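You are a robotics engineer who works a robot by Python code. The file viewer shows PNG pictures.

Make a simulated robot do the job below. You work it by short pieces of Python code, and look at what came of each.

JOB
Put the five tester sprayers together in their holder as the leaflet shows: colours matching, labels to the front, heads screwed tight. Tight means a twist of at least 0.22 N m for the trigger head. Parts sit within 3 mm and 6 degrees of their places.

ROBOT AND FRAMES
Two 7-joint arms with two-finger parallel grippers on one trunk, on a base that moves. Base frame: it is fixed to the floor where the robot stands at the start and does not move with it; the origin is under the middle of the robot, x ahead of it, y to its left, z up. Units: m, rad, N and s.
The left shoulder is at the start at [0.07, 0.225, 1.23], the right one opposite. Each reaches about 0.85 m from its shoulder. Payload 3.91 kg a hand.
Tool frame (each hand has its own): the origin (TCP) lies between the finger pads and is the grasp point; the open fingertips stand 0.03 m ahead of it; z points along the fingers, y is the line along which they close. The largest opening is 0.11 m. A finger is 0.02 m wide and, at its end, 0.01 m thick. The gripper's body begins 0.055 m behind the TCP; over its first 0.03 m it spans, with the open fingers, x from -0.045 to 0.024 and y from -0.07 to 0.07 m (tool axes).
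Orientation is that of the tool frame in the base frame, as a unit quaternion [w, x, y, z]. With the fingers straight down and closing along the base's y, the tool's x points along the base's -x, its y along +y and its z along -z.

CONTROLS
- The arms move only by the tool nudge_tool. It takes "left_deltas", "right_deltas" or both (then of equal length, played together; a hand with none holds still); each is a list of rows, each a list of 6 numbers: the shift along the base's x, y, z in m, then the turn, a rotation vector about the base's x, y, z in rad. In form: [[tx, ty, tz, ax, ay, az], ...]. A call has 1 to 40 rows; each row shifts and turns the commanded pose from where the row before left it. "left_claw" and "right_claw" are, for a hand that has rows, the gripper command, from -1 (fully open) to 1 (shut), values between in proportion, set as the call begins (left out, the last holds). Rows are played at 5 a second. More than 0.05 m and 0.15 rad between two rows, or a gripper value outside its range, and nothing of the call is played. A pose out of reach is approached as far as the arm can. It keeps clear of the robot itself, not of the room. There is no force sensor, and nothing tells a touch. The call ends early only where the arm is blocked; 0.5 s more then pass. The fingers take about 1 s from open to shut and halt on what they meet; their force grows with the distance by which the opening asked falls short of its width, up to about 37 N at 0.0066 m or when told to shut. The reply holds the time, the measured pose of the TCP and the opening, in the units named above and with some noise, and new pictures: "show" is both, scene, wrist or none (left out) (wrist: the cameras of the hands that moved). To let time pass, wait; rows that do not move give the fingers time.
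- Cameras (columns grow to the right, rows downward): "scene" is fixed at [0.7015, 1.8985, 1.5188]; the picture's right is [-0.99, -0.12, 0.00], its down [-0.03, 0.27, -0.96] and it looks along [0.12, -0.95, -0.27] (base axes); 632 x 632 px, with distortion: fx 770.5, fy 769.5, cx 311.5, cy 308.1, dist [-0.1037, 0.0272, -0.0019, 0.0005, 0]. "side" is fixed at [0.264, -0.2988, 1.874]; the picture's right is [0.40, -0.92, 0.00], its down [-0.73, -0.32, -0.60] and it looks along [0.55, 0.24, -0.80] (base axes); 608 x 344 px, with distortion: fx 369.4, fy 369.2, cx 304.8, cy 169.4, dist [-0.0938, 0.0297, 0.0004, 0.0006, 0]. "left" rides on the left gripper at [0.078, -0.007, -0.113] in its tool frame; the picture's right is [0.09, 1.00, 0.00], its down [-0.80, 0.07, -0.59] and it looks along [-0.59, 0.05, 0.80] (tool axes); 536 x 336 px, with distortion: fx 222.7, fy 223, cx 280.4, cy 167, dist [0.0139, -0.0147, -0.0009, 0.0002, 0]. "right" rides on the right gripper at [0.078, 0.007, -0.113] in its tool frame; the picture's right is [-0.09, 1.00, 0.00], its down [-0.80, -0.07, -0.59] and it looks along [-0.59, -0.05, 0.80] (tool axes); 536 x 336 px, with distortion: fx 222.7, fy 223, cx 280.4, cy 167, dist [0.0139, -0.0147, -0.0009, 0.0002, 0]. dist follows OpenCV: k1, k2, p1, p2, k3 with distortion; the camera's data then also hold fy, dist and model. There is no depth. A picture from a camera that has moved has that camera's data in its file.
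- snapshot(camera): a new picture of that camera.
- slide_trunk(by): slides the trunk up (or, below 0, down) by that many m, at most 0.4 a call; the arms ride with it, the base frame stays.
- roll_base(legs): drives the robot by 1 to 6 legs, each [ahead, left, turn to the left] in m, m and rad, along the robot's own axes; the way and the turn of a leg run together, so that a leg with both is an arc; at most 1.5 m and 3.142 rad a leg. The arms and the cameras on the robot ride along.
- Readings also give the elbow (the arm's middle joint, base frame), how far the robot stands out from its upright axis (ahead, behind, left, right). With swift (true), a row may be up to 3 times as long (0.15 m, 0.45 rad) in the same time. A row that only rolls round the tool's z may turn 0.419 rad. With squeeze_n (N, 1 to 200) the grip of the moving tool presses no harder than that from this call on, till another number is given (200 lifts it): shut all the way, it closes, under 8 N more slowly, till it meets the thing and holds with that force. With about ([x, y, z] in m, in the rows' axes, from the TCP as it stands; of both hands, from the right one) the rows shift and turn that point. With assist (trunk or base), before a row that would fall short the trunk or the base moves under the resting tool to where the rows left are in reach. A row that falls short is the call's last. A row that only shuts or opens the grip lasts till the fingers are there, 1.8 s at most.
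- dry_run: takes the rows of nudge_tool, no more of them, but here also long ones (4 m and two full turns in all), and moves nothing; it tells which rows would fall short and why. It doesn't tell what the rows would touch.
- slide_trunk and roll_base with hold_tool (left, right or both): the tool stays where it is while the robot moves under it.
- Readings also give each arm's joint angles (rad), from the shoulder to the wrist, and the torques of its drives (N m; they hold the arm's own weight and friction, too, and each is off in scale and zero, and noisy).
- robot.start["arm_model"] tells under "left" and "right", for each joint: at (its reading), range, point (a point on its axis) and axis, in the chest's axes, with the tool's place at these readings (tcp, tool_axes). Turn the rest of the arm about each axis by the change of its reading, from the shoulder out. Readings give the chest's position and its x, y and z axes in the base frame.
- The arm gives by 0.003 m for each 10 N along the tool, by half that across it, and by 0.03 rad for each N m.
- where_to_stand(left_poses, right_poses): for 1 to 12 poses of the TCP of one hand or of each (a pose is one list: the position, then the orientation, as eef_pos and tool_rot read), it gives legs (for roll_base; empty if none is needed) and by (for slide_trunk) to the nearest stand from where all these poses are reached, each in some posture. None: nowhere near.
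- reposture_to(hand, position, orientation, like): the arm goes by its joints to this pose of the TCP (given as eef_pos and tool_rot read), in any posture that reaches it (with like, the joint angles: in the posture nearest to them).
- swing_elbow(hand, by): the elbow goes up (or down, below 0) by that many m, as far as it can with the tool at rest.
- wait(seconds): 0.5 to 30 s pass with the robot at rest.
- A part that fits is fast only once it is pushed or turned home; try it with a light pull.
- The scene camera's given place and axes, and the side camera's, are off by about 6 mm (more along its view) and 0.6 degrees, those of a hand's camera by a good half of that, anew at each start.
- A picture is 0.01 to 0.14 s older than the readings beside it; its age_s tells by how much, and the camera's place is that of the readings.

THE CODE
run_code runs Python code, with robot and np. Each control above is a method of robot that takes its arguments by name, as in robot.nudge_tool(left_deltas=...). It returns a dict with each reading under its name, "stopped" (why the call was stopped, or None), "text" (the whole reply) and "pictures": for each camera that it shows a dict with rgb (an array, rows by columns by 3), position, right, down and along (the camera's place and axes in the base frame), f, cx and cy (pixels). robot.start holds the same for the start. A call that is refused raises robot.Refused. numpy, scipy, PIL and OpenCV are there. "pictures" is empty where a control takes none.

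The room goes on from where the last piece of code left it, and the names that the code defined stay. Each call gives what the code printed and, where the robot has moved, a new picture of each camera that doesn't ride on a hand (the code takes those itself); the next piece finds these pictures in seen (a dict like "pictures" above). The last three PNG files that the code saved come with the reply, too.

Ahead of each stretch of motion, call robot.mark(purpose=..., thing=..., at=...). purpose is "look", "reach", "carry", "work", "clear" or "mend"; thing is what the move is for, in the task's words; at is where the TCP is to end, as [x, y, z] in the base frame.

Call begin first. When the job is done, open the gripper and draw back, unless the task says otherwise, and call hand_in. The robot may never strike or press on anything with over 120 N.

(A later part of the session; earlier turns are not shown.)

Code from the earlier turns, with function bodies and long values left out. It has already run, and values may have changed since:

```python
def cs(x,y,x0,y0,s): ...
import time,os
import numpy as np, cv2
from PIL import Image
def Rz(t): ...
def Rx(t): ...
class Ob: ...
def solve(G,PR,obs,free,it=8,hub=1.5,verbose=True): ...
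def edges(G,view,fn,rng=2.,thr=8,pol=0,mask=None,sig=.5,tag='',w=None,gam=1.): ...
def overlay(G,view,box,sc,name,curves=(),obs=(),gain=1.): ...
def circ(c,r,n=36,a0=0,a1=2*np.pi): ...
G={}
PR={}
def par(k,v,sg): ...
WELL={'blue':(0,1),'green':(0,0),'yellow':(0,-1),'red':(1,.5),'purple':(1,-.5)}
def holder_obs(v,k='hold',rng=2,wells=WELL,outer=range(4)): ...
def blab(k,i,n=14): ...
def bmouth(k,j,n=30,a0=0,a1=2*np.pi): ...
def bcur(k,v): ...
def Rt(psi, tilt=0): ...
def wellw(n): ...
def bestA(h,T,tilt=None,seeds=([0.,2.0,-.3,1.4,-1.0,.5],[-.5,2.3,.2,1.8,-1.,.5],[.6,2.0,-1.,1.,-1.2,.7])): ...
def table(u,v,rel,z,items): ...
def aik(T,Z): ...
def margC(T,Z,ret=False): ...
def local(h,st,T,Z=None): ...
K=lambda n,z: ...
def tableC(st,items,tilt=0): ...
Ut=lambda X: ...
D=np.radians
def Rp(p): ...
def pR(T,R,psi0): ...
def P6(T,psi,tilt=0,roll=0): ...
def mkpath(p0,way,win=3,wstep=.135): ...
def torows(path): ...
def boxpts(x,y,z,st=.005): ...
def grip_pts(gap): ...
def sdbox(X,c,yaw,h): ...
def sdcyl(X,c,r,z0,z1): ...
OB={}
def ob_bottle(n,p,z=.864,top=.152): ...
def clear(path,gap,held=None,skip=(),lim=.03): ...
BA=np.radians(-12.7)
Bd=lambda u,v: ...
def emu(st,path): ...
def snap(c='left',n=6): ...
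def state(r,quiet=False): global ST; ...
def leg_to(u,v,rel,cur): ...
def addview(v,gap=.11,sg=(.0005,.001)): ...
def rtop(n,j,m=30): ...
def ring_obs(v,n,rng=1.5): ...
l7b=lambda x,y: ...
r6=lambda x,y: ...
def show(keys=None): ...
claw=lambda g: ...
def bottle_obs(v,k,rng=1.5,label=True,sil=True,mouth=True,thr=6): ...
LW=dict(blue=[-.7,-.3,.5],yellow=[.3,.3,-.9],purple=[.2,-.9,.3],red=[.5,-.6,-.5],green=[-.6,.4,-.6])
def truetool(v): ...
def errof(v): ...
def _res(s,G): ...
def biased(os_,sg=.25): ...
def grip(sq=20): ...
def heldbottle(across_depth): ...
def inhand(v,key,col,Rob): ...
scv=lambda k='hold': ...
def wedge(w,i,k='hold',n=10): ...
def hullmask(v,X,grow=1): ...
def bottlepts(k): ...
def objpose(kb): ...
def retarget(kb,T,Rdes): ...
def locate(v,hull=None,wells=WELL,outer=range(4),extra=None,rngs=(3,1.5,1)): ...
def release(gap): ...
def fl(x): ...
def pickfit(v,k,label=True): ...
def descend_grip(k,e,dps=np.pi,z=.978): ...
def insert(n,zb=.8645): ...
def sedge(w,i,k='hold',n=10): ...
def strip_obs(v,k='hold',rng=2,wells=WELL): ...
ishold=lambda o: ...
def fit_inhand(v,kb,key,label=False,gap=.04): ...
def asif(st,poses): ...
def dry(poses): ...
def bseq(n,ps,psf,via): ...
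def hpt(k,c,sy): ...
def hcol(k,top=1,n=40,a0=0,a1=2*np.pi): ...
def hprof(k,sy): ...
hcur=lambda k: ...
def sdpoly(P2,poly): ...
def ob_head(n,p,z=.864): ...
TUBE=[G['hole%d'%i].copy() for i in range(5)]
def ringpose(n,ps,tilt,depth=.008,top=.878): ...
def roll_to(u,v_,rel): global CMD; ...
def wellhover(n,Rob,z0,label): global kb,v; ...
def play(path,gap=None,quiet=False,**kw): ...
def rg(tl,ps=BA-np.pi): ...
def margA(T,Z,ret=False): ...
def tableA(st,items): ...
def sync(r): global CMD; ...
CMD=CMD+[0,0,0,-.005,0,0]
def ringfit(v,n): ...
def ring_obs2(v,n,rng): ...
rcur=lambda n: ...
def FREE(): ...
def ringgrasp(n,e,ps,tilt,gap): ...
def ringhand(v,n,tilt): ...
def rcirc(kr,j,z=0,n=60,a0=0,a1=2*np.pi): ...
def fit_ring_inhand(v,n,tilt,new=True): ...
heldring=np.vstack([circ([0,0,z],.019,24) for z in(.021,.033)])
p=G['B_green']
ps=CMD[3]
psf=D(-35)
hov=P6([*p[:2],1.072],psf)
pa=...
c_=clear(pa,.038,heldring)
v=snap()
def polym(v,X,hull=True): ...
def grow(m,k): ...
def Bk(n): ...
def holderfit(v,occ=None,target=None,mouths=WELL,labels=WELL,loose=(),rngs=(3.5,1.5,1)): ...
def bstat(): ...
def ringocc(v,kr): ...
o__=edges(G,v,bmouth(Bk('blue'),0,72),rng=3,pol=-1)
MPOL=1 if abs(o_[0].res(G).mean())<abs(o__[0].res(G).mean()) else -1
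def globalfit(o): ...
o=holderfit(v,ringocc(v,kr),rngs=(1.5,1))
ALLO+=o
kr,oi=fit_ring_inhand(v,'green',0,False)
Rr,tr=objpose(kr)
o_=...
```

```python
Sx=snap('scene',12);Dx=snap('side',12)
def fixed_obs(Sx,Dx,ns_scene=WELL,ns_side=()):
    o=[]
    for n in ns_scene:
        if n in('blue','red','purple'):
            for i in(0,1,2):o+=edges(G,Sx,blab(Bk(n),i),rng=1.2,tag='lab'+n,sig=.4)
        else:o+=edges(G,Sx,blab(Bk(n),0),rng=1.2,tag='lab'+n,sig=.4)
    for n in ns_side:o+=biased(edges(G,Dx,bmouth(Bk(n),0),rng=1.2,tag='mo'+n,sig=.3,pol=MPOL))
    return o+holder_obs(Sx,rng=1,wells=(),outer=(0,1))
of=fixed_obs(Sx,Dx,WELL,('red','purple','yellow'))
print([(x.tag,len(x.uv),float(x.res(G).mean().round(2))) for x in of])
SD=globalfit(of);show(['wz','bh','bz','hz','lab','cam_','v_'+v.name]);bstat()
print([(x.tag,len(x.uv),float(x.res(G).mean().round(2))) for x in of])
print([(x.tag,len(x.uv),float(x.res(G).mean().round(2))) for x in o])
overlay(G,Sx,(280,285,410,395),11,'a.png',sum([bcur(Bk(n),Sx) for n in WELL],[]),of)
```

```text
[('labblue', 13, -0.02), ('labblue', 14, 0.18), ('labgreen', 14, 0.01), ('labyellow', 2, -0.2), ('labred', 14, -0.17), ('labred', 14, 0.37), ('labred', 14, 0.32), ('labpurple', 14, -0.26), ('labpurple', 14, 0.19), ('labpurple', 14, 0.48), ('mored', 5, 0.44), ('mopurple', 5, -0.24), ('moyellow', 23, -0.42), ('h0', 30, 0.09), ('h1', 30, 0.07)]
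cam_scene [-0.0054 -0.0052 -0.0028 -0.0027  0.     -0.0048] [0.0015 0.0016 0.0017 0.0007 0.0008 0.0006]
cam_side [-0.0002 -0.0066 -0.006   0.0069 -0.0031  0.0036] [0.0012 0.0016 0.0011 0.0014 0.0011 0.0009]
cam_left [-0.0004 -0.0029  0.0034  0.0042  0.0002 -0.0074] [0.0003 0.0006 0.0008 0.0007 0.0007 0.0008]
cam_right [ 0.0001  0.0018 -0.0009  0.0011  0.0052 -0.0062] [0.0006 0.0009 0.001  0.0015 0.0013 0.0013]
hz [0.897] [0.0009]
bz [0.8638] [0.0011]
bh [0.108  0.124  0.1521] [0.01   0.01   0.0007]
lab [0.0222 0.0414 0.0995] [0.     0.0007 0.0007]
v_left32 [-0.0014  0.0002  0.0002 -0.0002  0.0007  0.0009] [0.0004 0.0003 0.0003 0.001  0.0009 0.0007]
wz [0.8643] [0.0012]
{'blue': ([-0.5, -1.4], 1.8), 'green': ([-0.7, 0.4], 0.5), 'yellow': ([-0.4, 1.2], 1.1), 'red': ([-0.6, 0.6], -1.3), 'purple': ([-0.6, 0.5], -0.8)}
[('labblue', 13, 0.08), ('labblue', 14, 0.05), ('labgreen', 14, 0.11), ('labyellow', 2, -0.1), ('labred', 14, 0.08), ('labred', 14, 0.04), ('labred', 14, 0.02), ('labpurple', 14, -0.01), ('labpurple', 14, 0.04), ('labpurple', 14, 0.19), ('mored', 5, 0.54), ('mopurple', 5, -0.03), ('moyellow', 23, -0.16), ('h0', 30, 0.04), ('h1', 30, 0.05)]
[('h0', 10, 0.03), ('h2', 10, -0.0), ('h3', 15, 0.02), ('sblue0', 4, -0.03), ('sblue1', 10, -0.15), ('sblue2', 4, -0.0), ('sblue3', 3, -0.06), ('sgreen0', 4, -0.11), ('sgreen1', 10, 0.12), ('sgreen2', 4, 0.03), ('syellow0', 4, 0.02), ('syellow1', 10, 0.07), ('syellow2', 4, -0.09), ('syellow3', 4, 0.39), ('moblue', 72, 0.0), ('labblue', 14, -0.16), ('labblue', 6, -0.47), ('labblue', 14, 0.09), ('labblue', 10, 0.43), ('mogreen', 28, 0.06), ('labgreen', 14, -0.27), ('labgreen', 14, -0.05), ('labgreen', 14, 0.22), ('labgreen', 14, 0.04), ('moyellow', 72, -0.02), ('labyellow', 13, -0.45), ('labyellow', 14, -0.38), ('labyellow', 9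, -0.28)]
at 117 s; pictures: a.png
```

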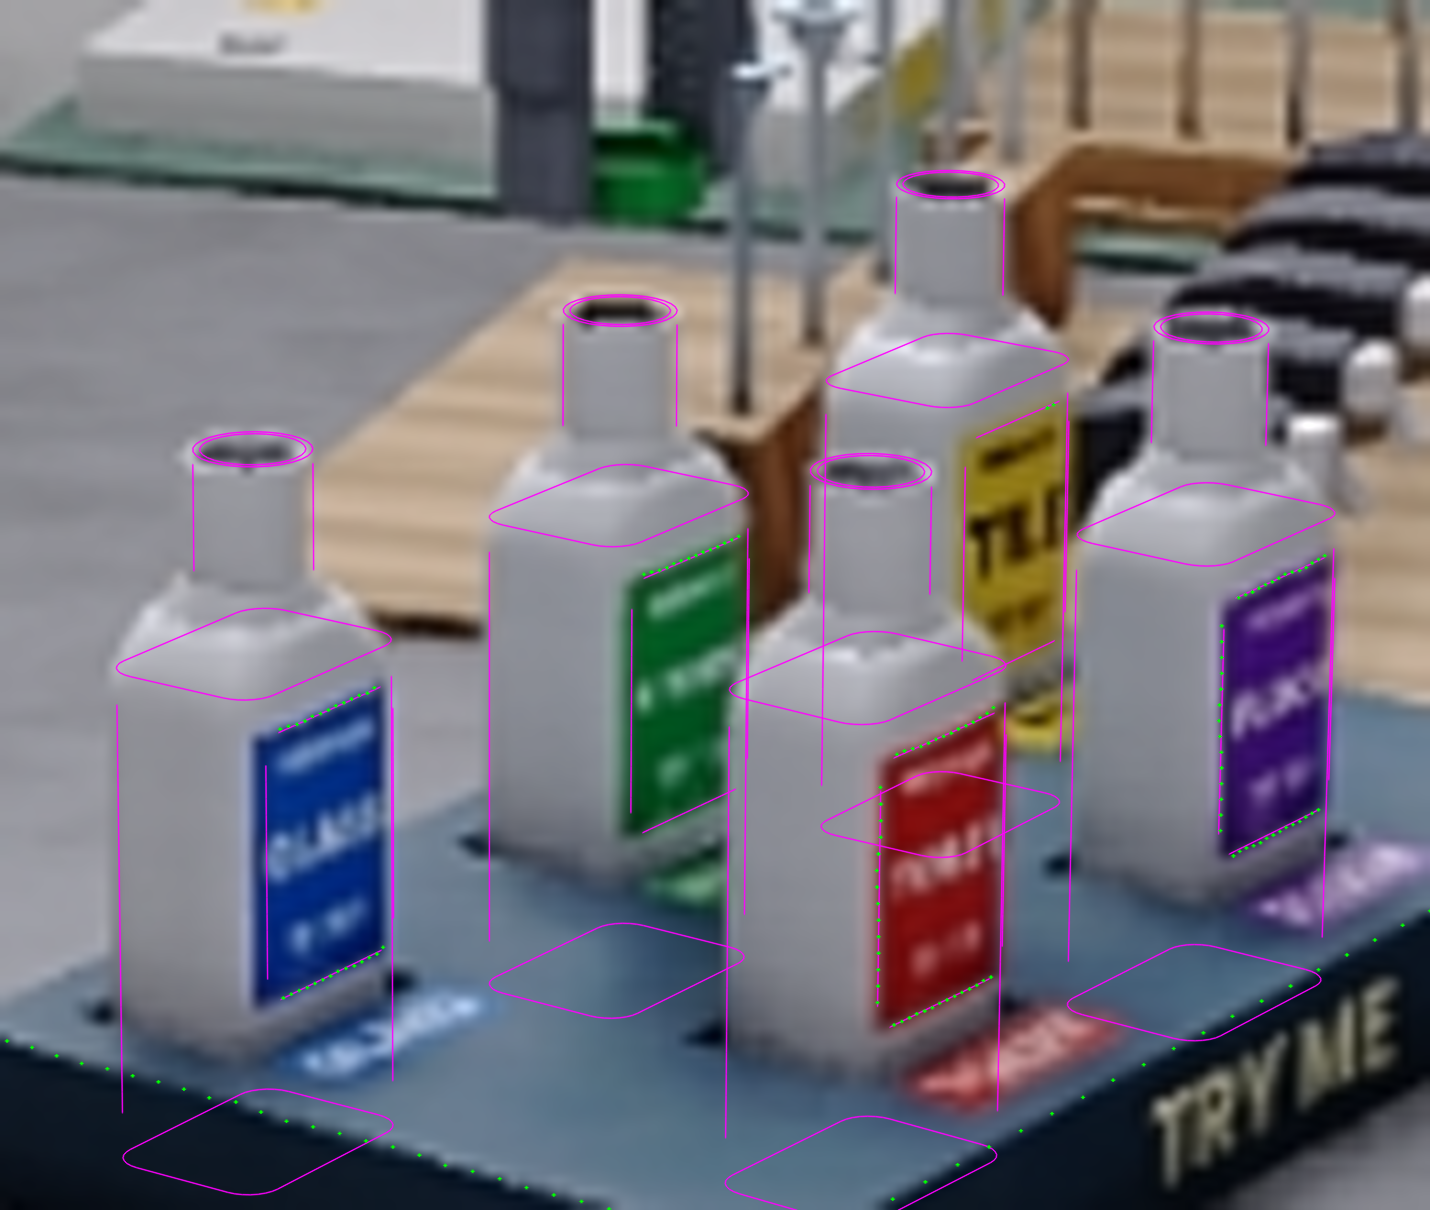

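```python
ALLO=[x for x in ALLO if x.view is not v]
par('ntop',1.0155,.003)
def nmouth(n,j=0,m=72,dz=0):return lambda G:circ([*G['B_'+n][:2],G['ntop'][0]+dz],G['neck'][j],m)
def holderfit(v,occ=None,mouths=WELL,labels=WELL,loose=(),rngs=(3.5,1.5,1),extra=None):
    f0=v.free.copy() if occ is None else v.free&~grow(occ,2)
    hb={n:polym(v,np.vstack([bottlepts(Bk(n))]+([circ([*G['B_'+n][:2],z],.02,12) for z in(.99,1.005)] if n in RINGED else [])+TOPPTS.get(n,[]))) for n in WELL}
    PR['v_'+v.name]=(np.zeros(6),np.array([.001]*3+[.002]*3))
    for n in WELL:PR['B_'+n]=(G['B_'+n].copy(),np.array([.001,.001,.03,1e-4]) if n in loose else np.array([.0004,.0004,.01,1e-4]))
    cam=v.pose(G)[1];dist={n:np.linalg.norm(G['B_'+n][:2]-cam[:2]) for n in WELL}
    for rr in rngs:
        v.free=f0&~grow(np.any(list(hb.values()),0),2)
        o=holder_obs(v,rng=rr,wells=())+strip_obs(v,rng=rr)
        for n in WELL:
            v.free=f0.copy()
            for m in WELL:
                if dist[m]<dist[n]:v.free&=~grow(hb[m],1)
            if n in mouths:o+=biased(edges(G,v,nmouth(n),rng=rr,tag='mo'+n,sig=.3,thr=12,pol=MPOL))
            if extra:o+=extra(n,rr)
            p=G['B_'+n]
            if n in labels and (cam[:2]-p[:2])@Rz(p[2])[:2,0]>.04:
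                for i in range(4):o+=edges(G,v,blab(Bk(n),i),rng=min(rr,2),tag='lab'+n,sig=1.2,thr=8,w=LW[n])
        solve(G,PR,o,['v_'+v.name]+['B_'+n for n in WELL]+[k for k in set(getattr(x,'bias',None) for x in o) if k],verbose=False)
    v.free=f0
    print('view',v.name,'n',sum(len(x.uv) for x in o),'rms %.2f'%np.sqrt(np.mean(np.concatenate([x.res(G) for x in o])**2)),'corr',(G['v_'+v.name]*1000).round(1),'err',(errof(v)*1000).round(1),[(x.tag[2:],len(x.uv),float(x.res(G).std().round(2))) for x in o if x.tag[:2] in('mo','fl')])
    return o
RINGED=set();TOPPTS={}
o=holderfit(v,ringocc(v,kr),rngs=(1.5,1),loose=WELL)
of=[x for x in of if x.tag[:2]!='mo']
s11=lambda x,y:cs(x,y,280,285,11)
for n,uv in(('blue',(247,452)),('green',(618,313)),('yellow',(947,186)),('red',(865,472)),('purple',(1208,329))):of.append(Ob(Sx,lambda G,n=n:np.r_[G['B_'+n][:2],G['ntop']],s11(*uv),sig=.25))
SD=globalfit(o+of);show(['wz','ntop']);bstat();ALLO+=o+of
kr,oi=fit_ring_inhand(v,'green',0,False)
Rr,tr=objpose(kr);print('ring-neck',(tr[:2]-G['B_green'][:2])*1000,tr[2])
def ringto(n,kr,ztop):
    Rr,tr=objpose(kr);t_=CMD.copy();t_[:3]+=np.r_[G['B_'+n][:2],ztop]-tr;return t_
t_=ringto('green',kr,G['ntop'][0]+.012+.003)
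r=play(mkpath(CMD,[(t_,.009)]))
v=snap();addview(v,ST['left_finger_gap'],(.001,.002));kr,oi=fit_ring_inhand(v,'green',0,False)
o=holderfit(v,ringocc(v,kr));Rr,tr=objpose(kr);print('ring-neck',(tr[:2]-G['B_green'][:2])*1000,tr[2]);bstat()
overlay(G,v,(230,60,335,185),9,'a.png',[rcirc(kr,0),rcirc(kr,1),nmouth('green'),nmouth('green',1),nmouth('green',1,72,-.024)],o,gain=1.3)
```

```text
view left32 n 394 rms 0.30 corr [-1.3 -0.4 -0.1  1.9  1.   1.1] err [ 0.  -0.4  2.2  0.1  0.8  0.7] [('blue', 72, 0.11), ('green', 24, 0.12), ('yellow', 72, 0.12)]
wz [0.8638] [0.0011]
ntop [1.016] [0.0009]
{'blue': ([-0.2, -0.9], 1.5), 'green': ([-0.3, 0.5], 0.4), 'yellow': ([-0.1, 0.8], 1.3), 'red': ([0.3, 0.3], -0.1), 'purple': ([0.0, 0.3], -0.2)}
ir_green [ 0.1  0.4 20.8  2.1  1.6 -0. ] [0.1 0.  0.2 4.3 3.9 0.1] [('in', 55, 0.24, 0.23), ('of', 15, -0.12, 0.21), ('ob', 24, -0.14, 0.13)]
ring-neck [-0.6022 -0.7308] 1.053527075758245
t 118.5 rows 5 stop None gap 0.037 err [ 0.6  0.   0.8 -0.  -1.8  1.9] chest z 1.2792
  q [0.564, 2.122, -1.29, 1.265, -1.075, 0.623, 1.19] tq [1.01, 17.74, 4.73, -6.67, 0.1, 0.01, -0.03]
ir_green [-0.1  0.4 20.9  1.1  2.1 -0. ] [0.1 0.1 0.2 4.3 3.8 0.1] [('in', 55, 0.19, 0.27), ('of', 14, -0.11, 0.24), ('ob', 24, -0.15, 0.13)]
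view left35 n 382 rms 0.29 corr [-0.4 -0.4 -0.1 -0.1  1.8  1.2] err [ 0.8 -0.6  1.1 -1.7 -1.1  0.4] [('blue', 72, 0.14), ('green', 32, 0.26), ('yellow', 72, 0.14)]
ring-neck [-0.1123  0.5024] 1.0296744175142656
{'blue': ([-0.3, -1.0], 1.8), 'green': ([0.6, 0.2], 0.4), 'yellow': ([-0.4, 0.9], 1.4), 'red': ([0.3, 0.3], -0.1), 'purple': ([0.0, 0.3], -0.2)}
at 119 s; pictures: scene, side, a.png
```

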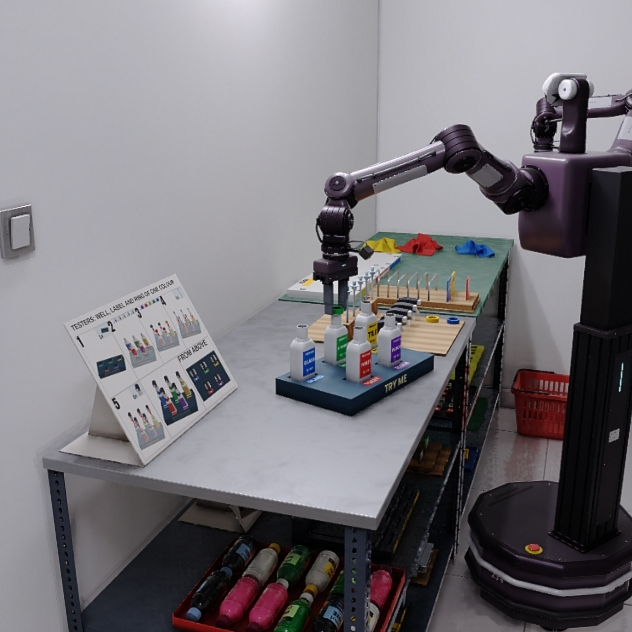

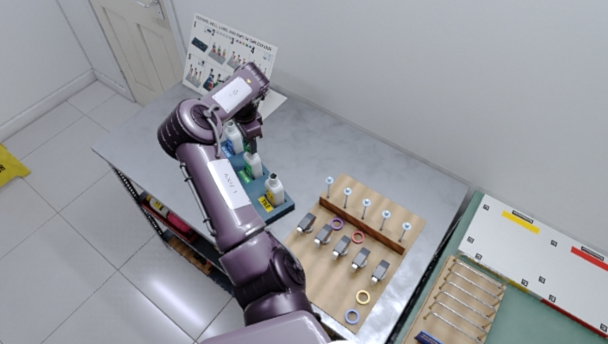

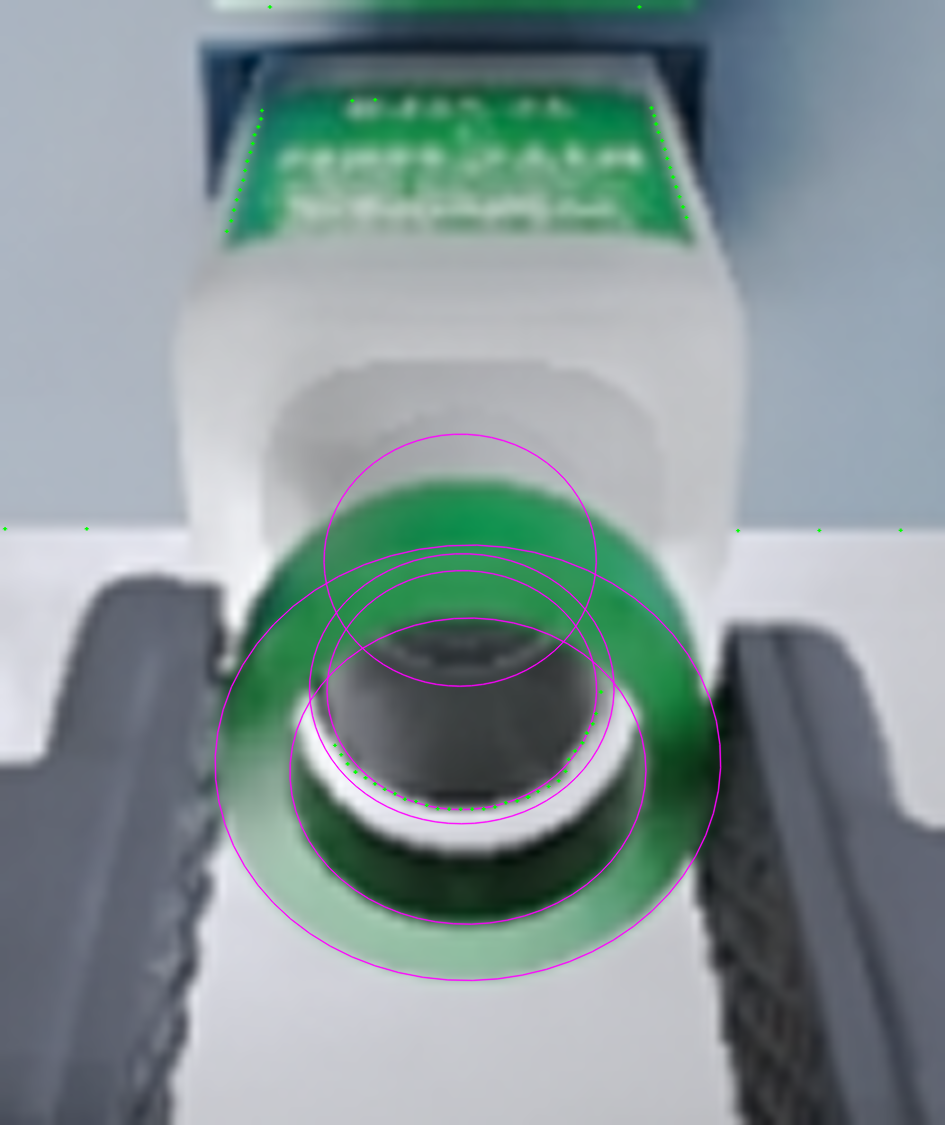

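```python
t_=ringto('green',kr,1.000);t_[:2]=CMD[:2]+.6*(t_[:2]-CMD[:2])
r=play(mkpath(CMD,[(t_+[0,0,.02,0,0,0],.005),(t_+[0,0,.005,0,0,0],.008),(t_,.004)]))
v=snap();addview(v,ST['left_finger_gap'],(.001,.002));PR['ir_green']=(G['ir_green'].copy(),np.array([.001,.0005,.002,.02,.02,1e-4]));kr,oi=fit_ring_inhand(v,'green',0,False)
o=holderfit(v,ringocc(v,kr));Rr,tr=objpose(kr);print('ring-neck',(tr[:2]-G['B_green'][:2])*1000,tr[2]);bstat()
overlay(G,v,(230,75,335,200),8,'a.png',[rcirc(kr,0),rcirc(kr,1),nmouth('green'),nmouth('green',1)],o,gain=1.3)
Sx=snap('scene');overlay(G,Sx,(280,285,410,395),8,'b.png')
```

```text
t 120.4 rows 8 stop None gap 0.037 err [ 1.1  0.3  1.7  0.7 -1.1  1.4] chest z 1.2792
  q [0.604, 2.079, -1.356, 1.264, -1.021, 0.588, 1.216] tq [-0.15, 17.01, 4.89, -6.71, 0.04, 0.05, -0.09]
ir_green [ -0.9   0.4  22.   -8.6 -28.7  -0. ] [ 0.3  0.1  0.5  9.6 12.1  0.1] [('in', 31, 0.23, 0.51), ('of', 19, -0.15, 0.16), ('ob', 10, 0.1, 0.52)]
view left36 n 395 rms 0.27 corr [ 0.1  0.2  0.5 -0.2  1.3 -0.8] err [ 0.9 -0.3  1.7 -1.6  0.1  0.9] [('blue', 72, 0.18), ('green', 24, 0.1), ('yellow', 72, 0.14)]
ring-neck [ 1.6244 -0.7231] 0.99947689313945
{'blue': ([-0.3, -1.1], 2.2), 'green': ([-0.6, 0.5], 0.5), 'yellow': ([-0.5, 1.0], 1.3), 'red': ([0.3, 0.3], -0.1), 'purple': ([0.0, 0.3], -0.2)}
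at 120 s; pictures: scene, side, a.png, b.png
```

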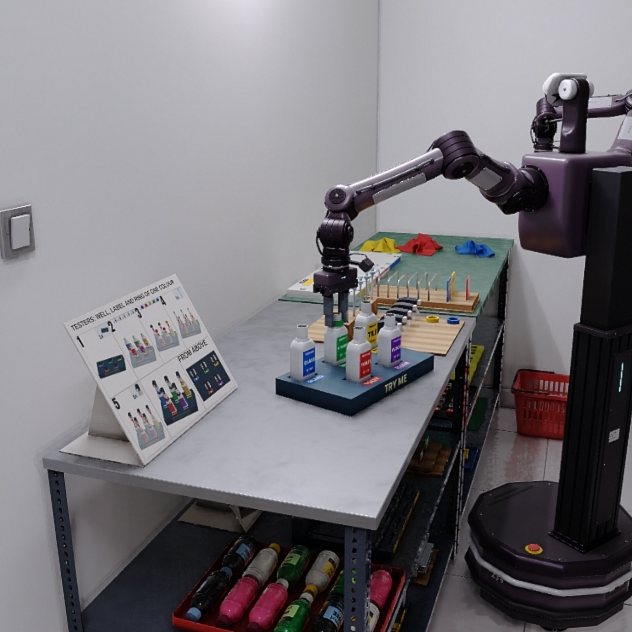

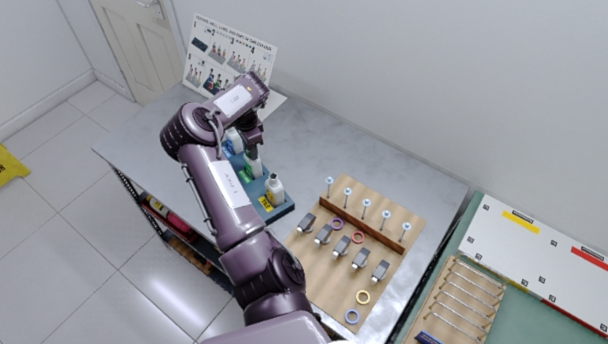

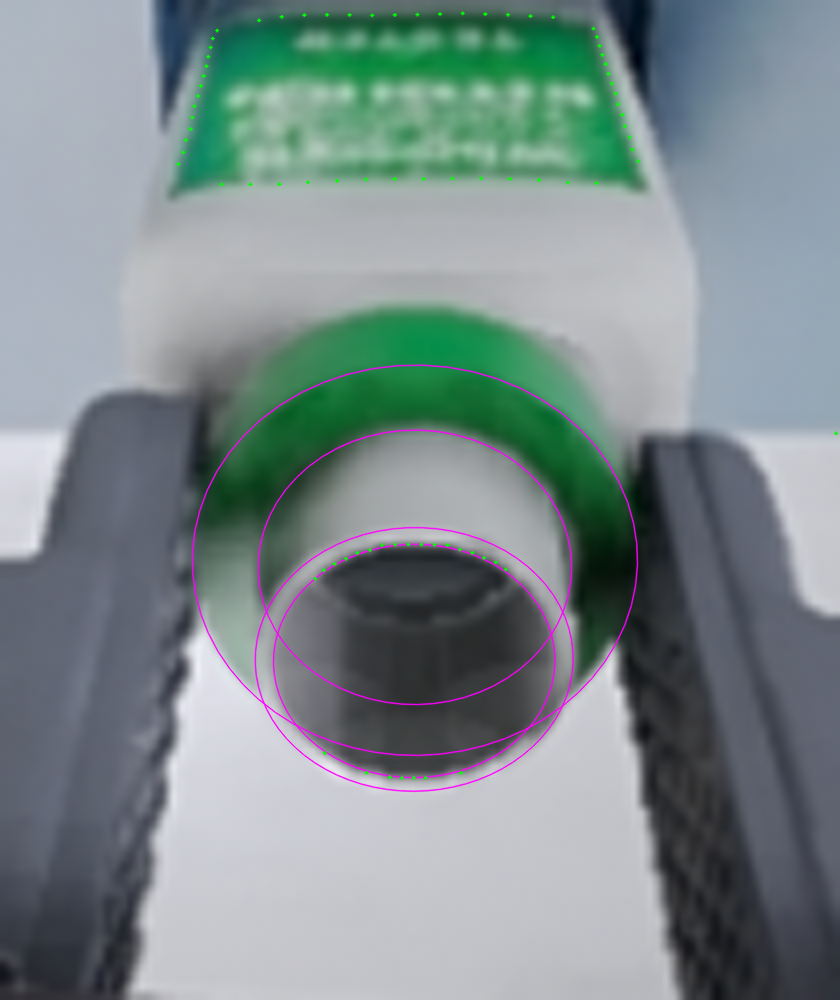

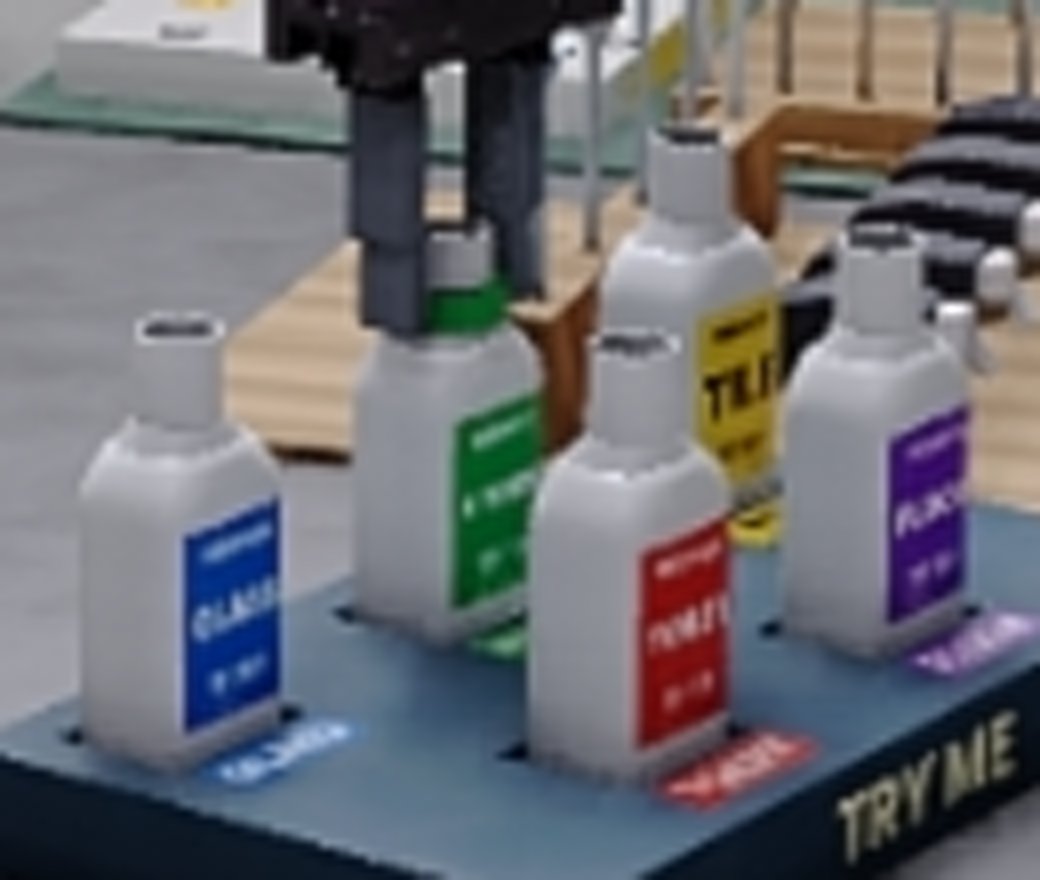

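```python
def ringstate(n,tilt):
    global v,kr
    v=snap();addview(v,ST['left_finger_gap'],(.001,.002));kr=ringhand(v,n,tilt)
    o=holderfit(v,polym(v,np.vstack([rcirc(kr,1)(G),rcirc(kr,1,-.012)(G)]))&~grow(polym(v,nmouth(n)(G)),4));Rr,tr=objpose(kr);print('ring-neck',(tr[:2]-G['B_'+n][:2])*1000,'ring top',tr[2]);return o
G['ir_green']=np.array([0,.0004,.0209,0,0,0])
robot.mark(purpose='work',thing='green ring',at=fl(CMD-[0,0,.005,0,0,0]))
r=play(mkpath(CMD,[(CMD-[0.0006,-.0003,.005,0,0,0],.003)],win=2))
o=ringstate('green',0)
overlay(G,v,(230,75,335,200),8,'a.png',[rcirc(kr,0),rcirc(kr,1),nmouth('green'),nmouth('green',1)],o,gain=1.3)
```

```text
t 121.2 rows 3 stop None gap 0.037 err [ 0.2  0.6  4.   1.2 -1.6  1.2] chest z 1.2784
  q [0.609, 2.072, -1.367, 1.26, -1.012, 0.588, 1.218] tq [-0.61, 15.05, 3.37, -6.13, 0.06, -0.42, -0.01]
view left38 n 429 rms 0.23 corr [ 0.5  0.2  0.7  1.3  1.9 -1.1] err [ 0.7 -0.6  3.6 -1.1  0.7  0.4] [('blue', 72, 0.17), ('green', 65, 0.19), ('yellow', 72, 0.14)]
ring-neck [ 0.2344 -0.3769] ring top 0.9974689583254553
at 121 s; pictures: scene, side, a.png
```

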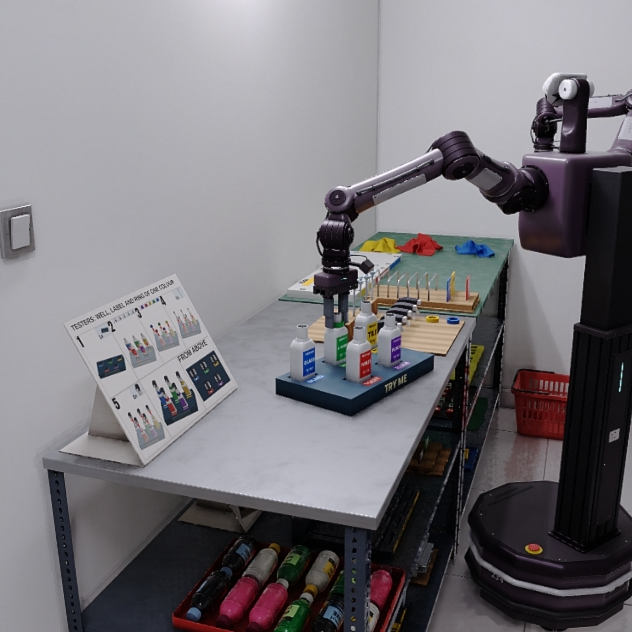

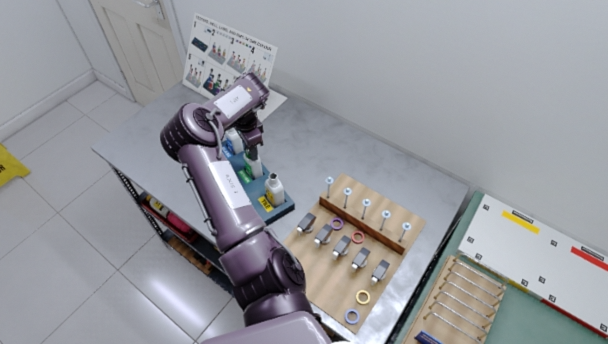

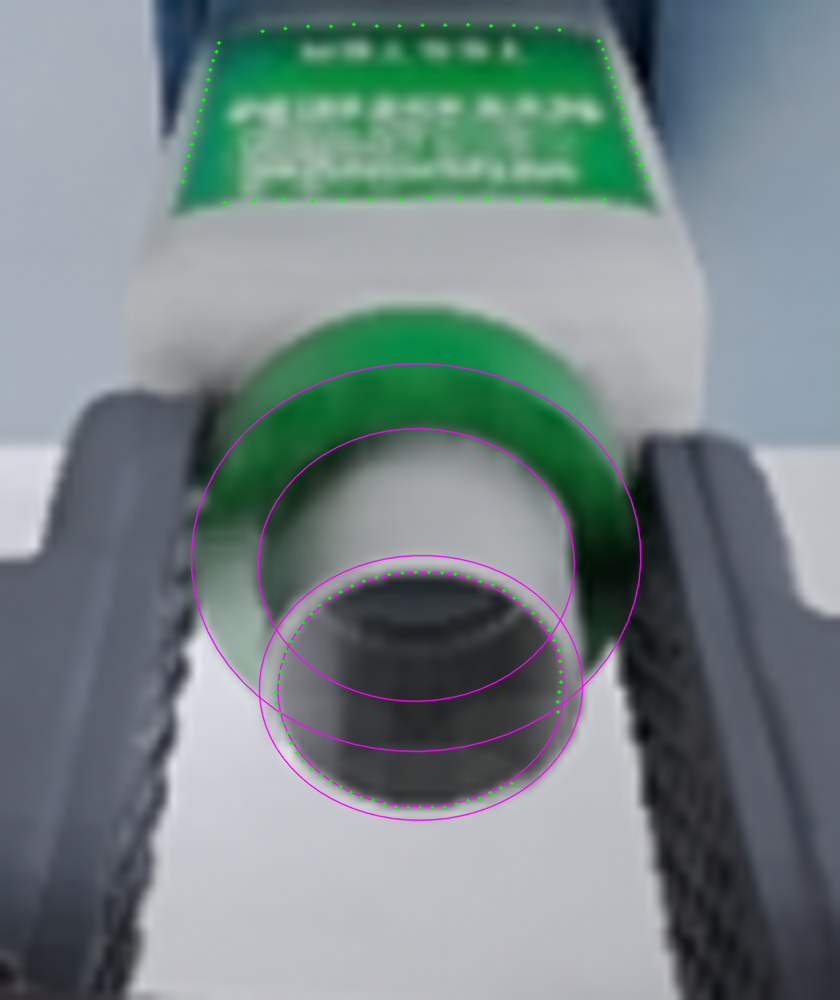

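```python
c0=CMD.copy();va=v
r=play(mkpath(CMD,[(c0-[0,0,.003,0,0,0],.003)],win=2));vb=snap()
r=play(mkpath(CMD,[(c0+[0,0,.006,0,0,0],.005)],win=2));vc=snap()
Image.fromarray(np.hstack([overlay(G,x,(240,75,325,195),6,None,gain=1.3) for x in(va,vb,vc)])).save('a.png')
```

```text
t 121.9 rows 2 stop None gap 0.0371 err [ 0.4  0.3  6.7 -1.   0.9  4.7] chest z 1.2781
  q [0.611, 2.07, -1.368, 1.258, -1.009, 0.586, 1.218] tq [-0.14, 12.51, 1.02, -3.4, -0.02, -0.34, -0.04]
t 122.9 rows 3 stop None gap 0.037 err [ 0.6 -0.1  1.2 -1.1 -1.   2.2] chest z 1.2788
  q [0.606, 2.084, -1.354, 1.269, -1.023, 0.588, 1.216] tq [0.4, 16.35, 4.59, -7.01, 0.09, 0.03, -0.05]
at 123 s; pictures: scene, side, a.png
```

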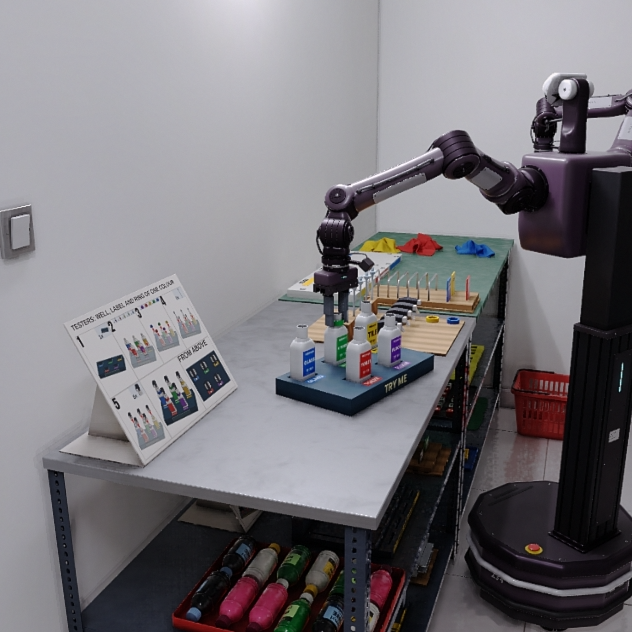

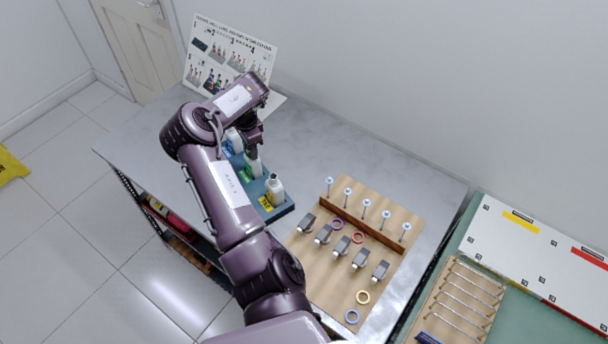

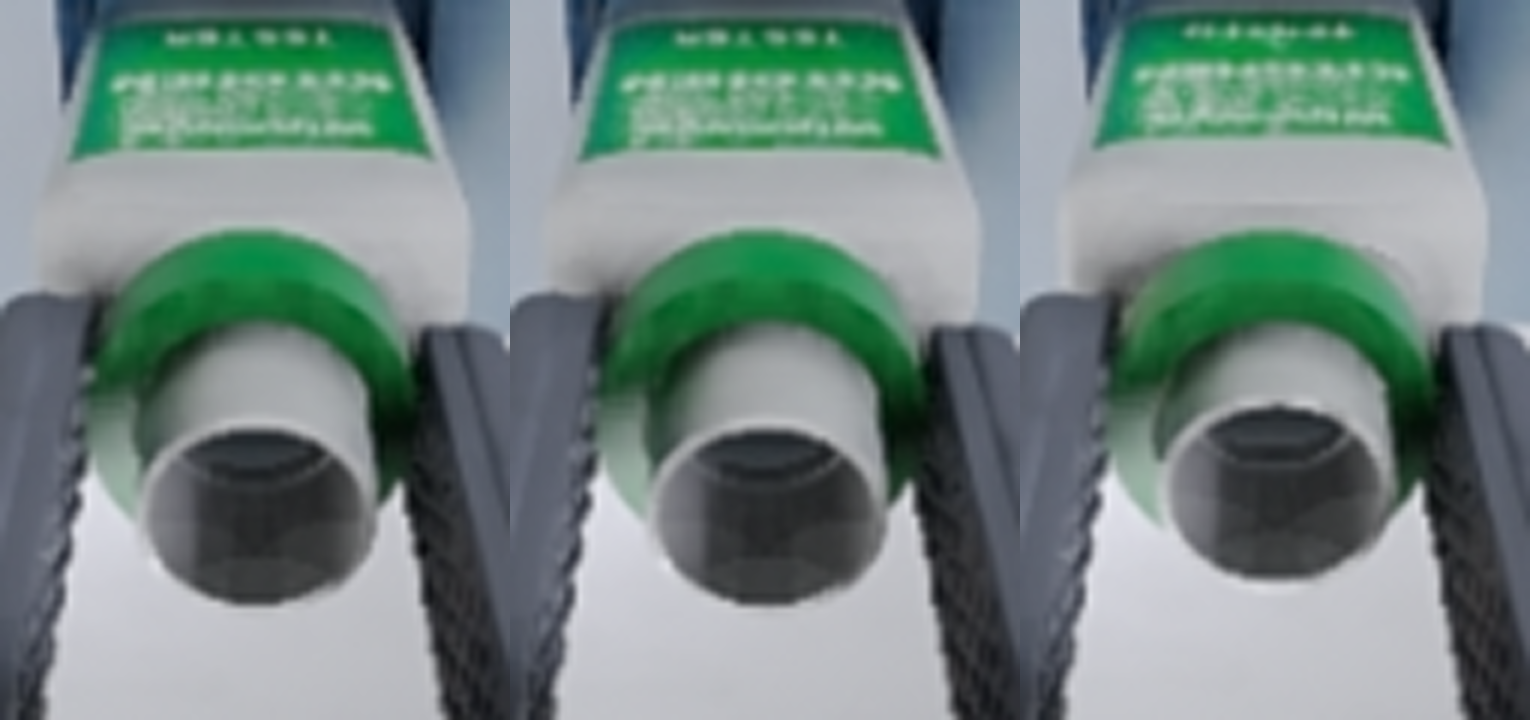

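```python
robot.mark(purpose='carry',thing='green ring',at=fl(c0))
r=play(mkpath(CMD,[(c0+[0,0,.002,0,0,0],.005)],win=2))
robot.mark(purpose='clear',thing='green ring',at=fl(CMD+[0,0,.05,0,0,0]))
release(.054);RINGED.add('green');CMD=CMD+[.0006,0,.0012,0,0,0]
def ob_full(n,top=1.016,ring=False):
    p=G['B_'+n].copy();OB['B'+n]=lambda X:np.minimum(np.minimum(sdbox(X,np.r_[p[:2],.864+.057],p[2],[.02,.028,.057]),sdcyl(X,p,.0125,.9,top)),sdcyl(X,p,.019,.9,.998 if ring else .986))
for n in WELL:ob_full(n,ring=n in RINGED)
TL=D(18)
def ringat(n,ps,tilt,ztop,zt=None):
    zt=.03-.008/np.cos(tilt) if zt is None else zt
    return P6(np.r_[G['B_'+n][:2],ztop]-Rt(ps,tilt)[:,2]*zt,ps,tilt)
for psf in(BA,D(15),D(35)):
    seq=[CMD+[0,0,.06,0,0,0]]
    for n in('red','purple'):
        g=ringpose(n,BA,TL);seq+=[g+[0,0,.17,0,0,0],g,g+[0,0,.17,0,0,0],ringat(n,psf,TL,1.06),ringat(n,psf,TL,.996),ringat(n,psf,TL,1.05)]
    print(np.degrees(psf),dry(np.array(seq)))
```

```text
t 123.8 rows 2 stop None gap 0.037 err [ 0.4  0.3  1.1 -0.7 -2.6  3.3] chest z 1.2788
  q [0.613, 2.079, -1.368, 1.271, -1.012, 0.583, 1.22] tq [0.54, 17.41, 4.62, -5.82, 0.03, -0.04, -0.05]
open 0.054 t 124.5
-12.7 SHORT: row 11, 12, 13 (row 11: joint 2, 5 at its end (1 is at the shoulder); short by 0.117 m and 0.0 rad; another posture of the idx[0, 1, 2, 3, 4, 5, 6, 7, 8, 9, 10, 11, 12]
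14.999999999999998 SHORT: row 11, 12, 13 (row 11: joint 2, 5 at its end (1 is at the shoulder); short by 0.104 m and 0.157 rad; another posture of t idx[0, 1, 2, 3, 4, 5, 6, 7, 8, 9, 10, 11, 12]
35.0 SHORT: row 11, 12, 13 (row 11: joint 2, 5 at its end (1 is at the shoulder); short by 0.081 m and 0.209 rad; another posture of t idx[0, 1, 2, 3, 4, 5, 6, 7, 8, 9, 10, 11, 12]
at 125 s; pictures: scene, side
```

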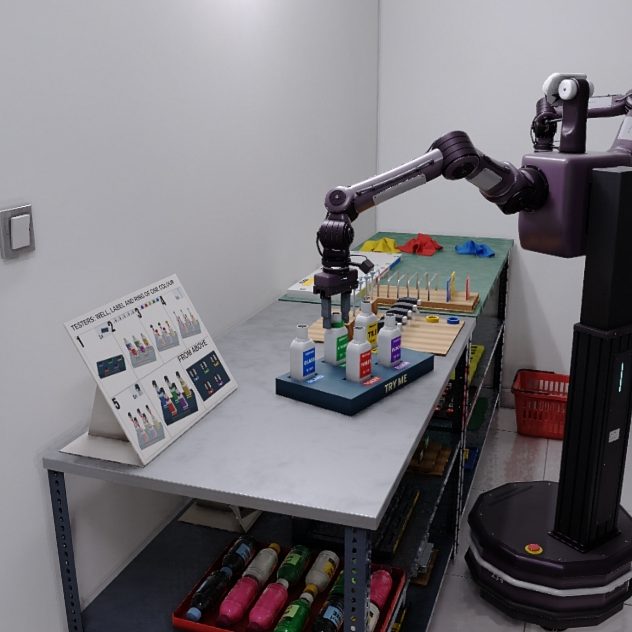

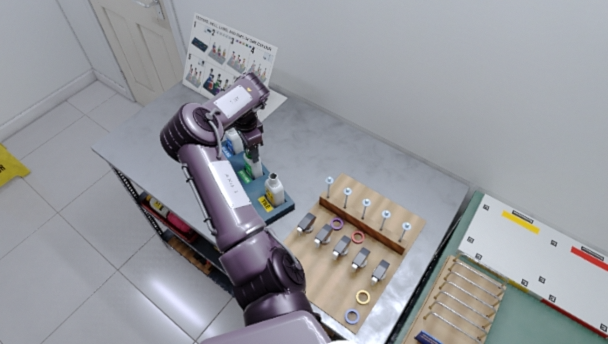

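```python
def ok(st,seq):
    q=asif(st,seq) if st is not None else np.array(seq)
    t=dry(np.vstack([CMD+[0,0,.06,0,0,0],q]));return 'every' in t,t
BN=lambda n:G['B_'+n][:2]
def seq_ring(n,ps,psf,tl=0):
    g=ringpose(n,ps,tl);h=.17 if tl else .06
    return [g+[0,0,h,0,0,0],g,g+[0,0,h,0,0,0]]+([] if tl else [P6([.70,-.12,1.07],(ps+psf)/2)])+[ringat(n,psf,tl,1.055),ringat(n,psf,tl,.996),ringat(n,psf,tl,1.045)]
def seq_tube(i,n,ps=D(-100),psf=D(-100)):
    t_=TUBE[i];return [P6([*t_,1.08],ps),P6([*t_,1.035],ps),P6([*t_,1.11],ps),P6([*(t_*.4+BN(n)*.6),1.2],psf),P6([*BN(n),1.2],psf),P6([*BN(n),1.043],psf),P6([*BN(n),1.08],psf)]
def seq_head(i,n,ps=D(-193)):
    h=G['hd%d'%i][:2];return [P6([*h,1.0],ps),P6([*h,.93],ps),P6([*h,1.02],ps),P6([*(h*.4+BN(n)*.6),1.125],ps+.8),P6([*BN(n),1.125],ps+1.5),P6([*BN(n),1.06],ps+1.5),P6([*BN(n),1.06],D(-211)),P6([*BN(n),1.13],D(-211))]
t0=time.time()
TESTS={'rp':seq_ring('purple',BA,BA,TL),'ry':seq_ring('yellow',D(-100),D(-80)),'rb':seq_ring('blue',D(-100),D(-80)),'t4y':seq_tube(4,'yellow'),'t0b':seq_tube(0,'blue'),'t2p':seq_tube(2,'purple'),'h4y':seq_head(4,'yellow'),'h0b':seq_head(0,'blue'),'h2p':seq_head(2,'purple')}
for st in[(.24,-.15,-30),(.24,-.1,-35),(.21,-.13,-35),(.21,-.08,-40),(.25,-.12,-25)]:
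    for z in(1.24,1.28,1.32):
        print(st,z,'fail:',[k for k,sq in TESTS.items() if not ok((*st,z),sq)[0]],round(time.time()-t0))
```

```text
(0.24, -0.15, -30) 1.24 fail: [] 3
(0.24, -0.15, -30) 1.28 fail: [] 7
(0.24, -0.15, -30) 1.32 fail: ['ry', 'rb'] 12
(0.24, -0.1, -35) 1.24 fail: ['rp', 't2p'] 17
(0.24, -0.1, -35) 1.28 fail: ['rp', 'rb', 't2p'] 23
(0.24, -0.1, -35) 1.32 fail: ['rp', 'ry', 'rb', 'h4y'] 29
(0.21, -0.13, -35) 1.24 fail: [] 32
(0.21, -0.13, -35) 1.28 fail: [] 36
(0.21, -0.13, -35) 1.32 fail: ['ry', 'rb'] 40
(0.21, -0.08, -40) 1.24 fail: ['rp', 't2p'] 44
(0.21, -0.08, -40) 1.28 fail: ['rp', 't2p'] 50
(0.21, -0.08, -40) 1.32 fail: ['rp', 'ry', 'rb'] 56
(0.25, -0.12, -25) 1.24 fail: ['ry', 'rb', 't4y', 'h4y'] 62
(0.25, -0.12, -25) 1.28 fail: ['ry', 'rb', 't4y', 'h4y'] 67
(0.25, -0.12, -25) 1.32 fail: ['ry', 'rb', 't4y', 'h4y'] 74
at 125 s; pictures: scene, side
```

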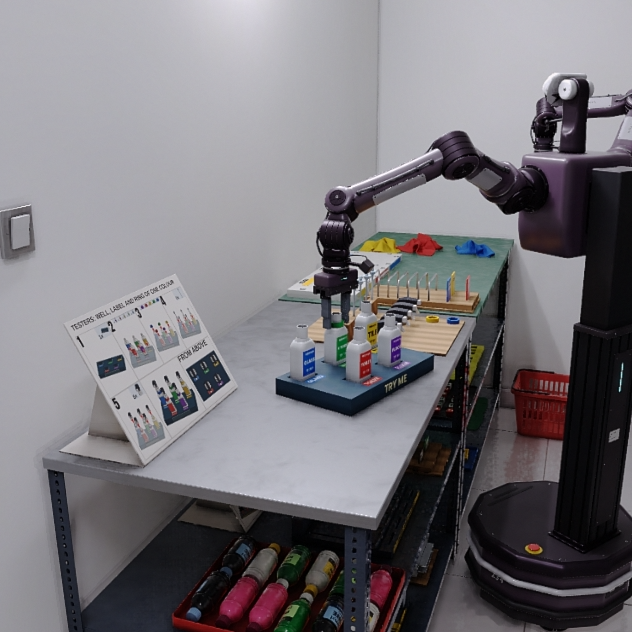

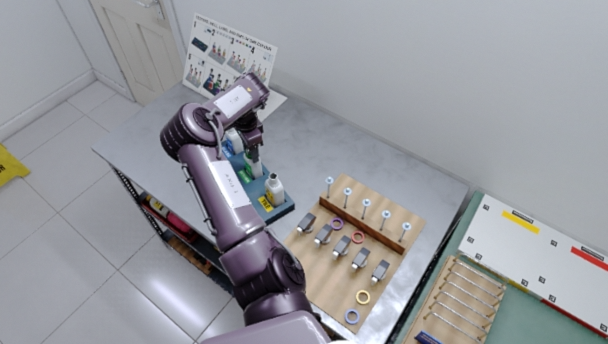

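```python
TESTS.update(rr=seq_ring('red',BA,BA,TL),t1r=seq_tube(1,'red'),h1r=seq_head(1,'red'),h3g=seq_head(3,'green'))
cz=ST['chest position'][2]
for st in[(.222,-.14,-33),(.232,-.13,-32),(.212,-.15,-34),(.212,-.13,-32),(.232,-.15,-34)]:
    print(st,'fail:',[k for k,sq in TESTS.items() if not ok((*st,cz),sq)[0]])
```

```text
(0.222, -0.14, -33) fail: []
(0.232, -0.13, -32) fail: []
(0.212, -0.15, -34) fail: []
(0.212, -0.13, -32) fail: []
(0.232, -0.15, -34) fail: ['rp']
at 125 s; pictures: scene, side
```

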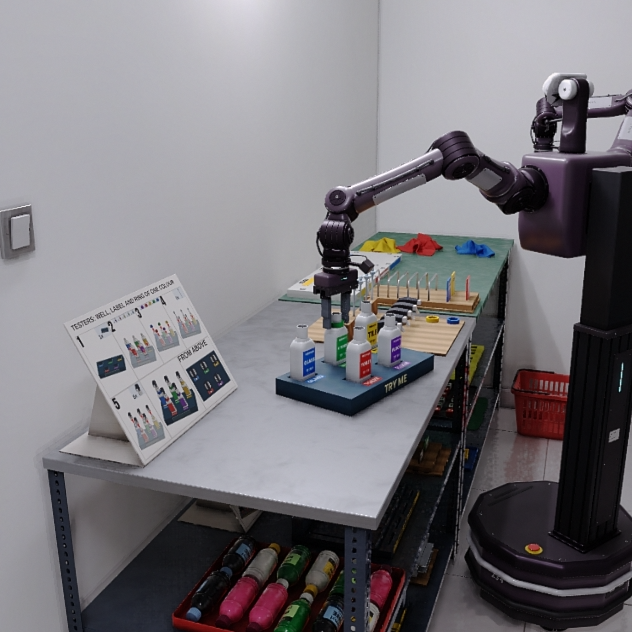

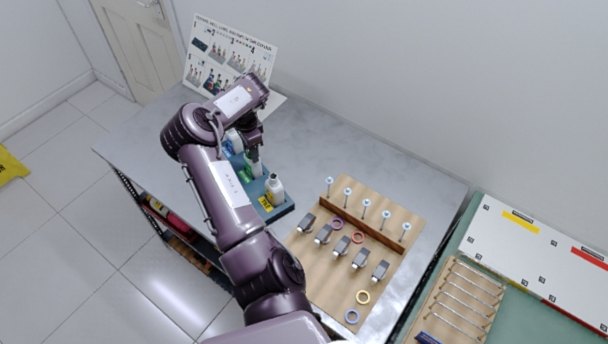

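```python
uh=np.r_[Rz(BA)[:,0],0,0,0];up_=np.array([0,0,1.,0,0,0])
def reach_tilted(n,gap):
    g=ringpose(n,BA,TL);hov=g+up_*.04
    top=g+up_*.165-uh*.02;top[1]+=.02
    pa=mkpath(CMD,[(CMD+up_*.04,.02),(CMD+up_*.058+[-.01,-.025,0,0,0,0],.03),(top,.042),(g+up_*.1-uh*.008,.03),(hov,.022)]);c_=clear(pa,gap);print(len(pa),c_)
    assert min(c_.values())>=7
    robot.mark(purpose='reach',thing=n+' ring',at=fl(g))
    return play(pa)
r=reach_tilted('red',.054)
v=snap();addview(v,.054,(.001,.002));e,o=ringfit(v,'red')
overlay(G,v,(180,60,380,200),6,'a.png',rcur('red')+rcur('purple'),o)
Sx=snap('scene');overlay(G,Sx,(290,240,440,380),7,'b.png')
```

```text
20 {'T1': 28, 'T2': 14, 'T3': 19, 'rack': 14, 'H2': 27, 'H3': 27, 'Byellow': 26, 'Bgreen': 8}
t 128.7 rows 19 stop None gap 0.054 err [-1.2 -0.6 -0.5 -2.6 -1.   4.4] chest z 1.2801
  q [0.618, 1.679, -1.005, 2.159, -1.051, -0.415, 2.637] tq [6.82, 10.02, 6.69, 1.27, 0.41, -0.33, -0.06]
r_red [ 0.7908 -0.2456] err [-1.2 -0.8 -1.4 -3.2 -1.9  3.9] [('rred0', 55, 0.07, 0.15), ('rred1', 52, -0.06, 0.26)]
at 129 s; pictures: scene, side, a.png, b.png
```

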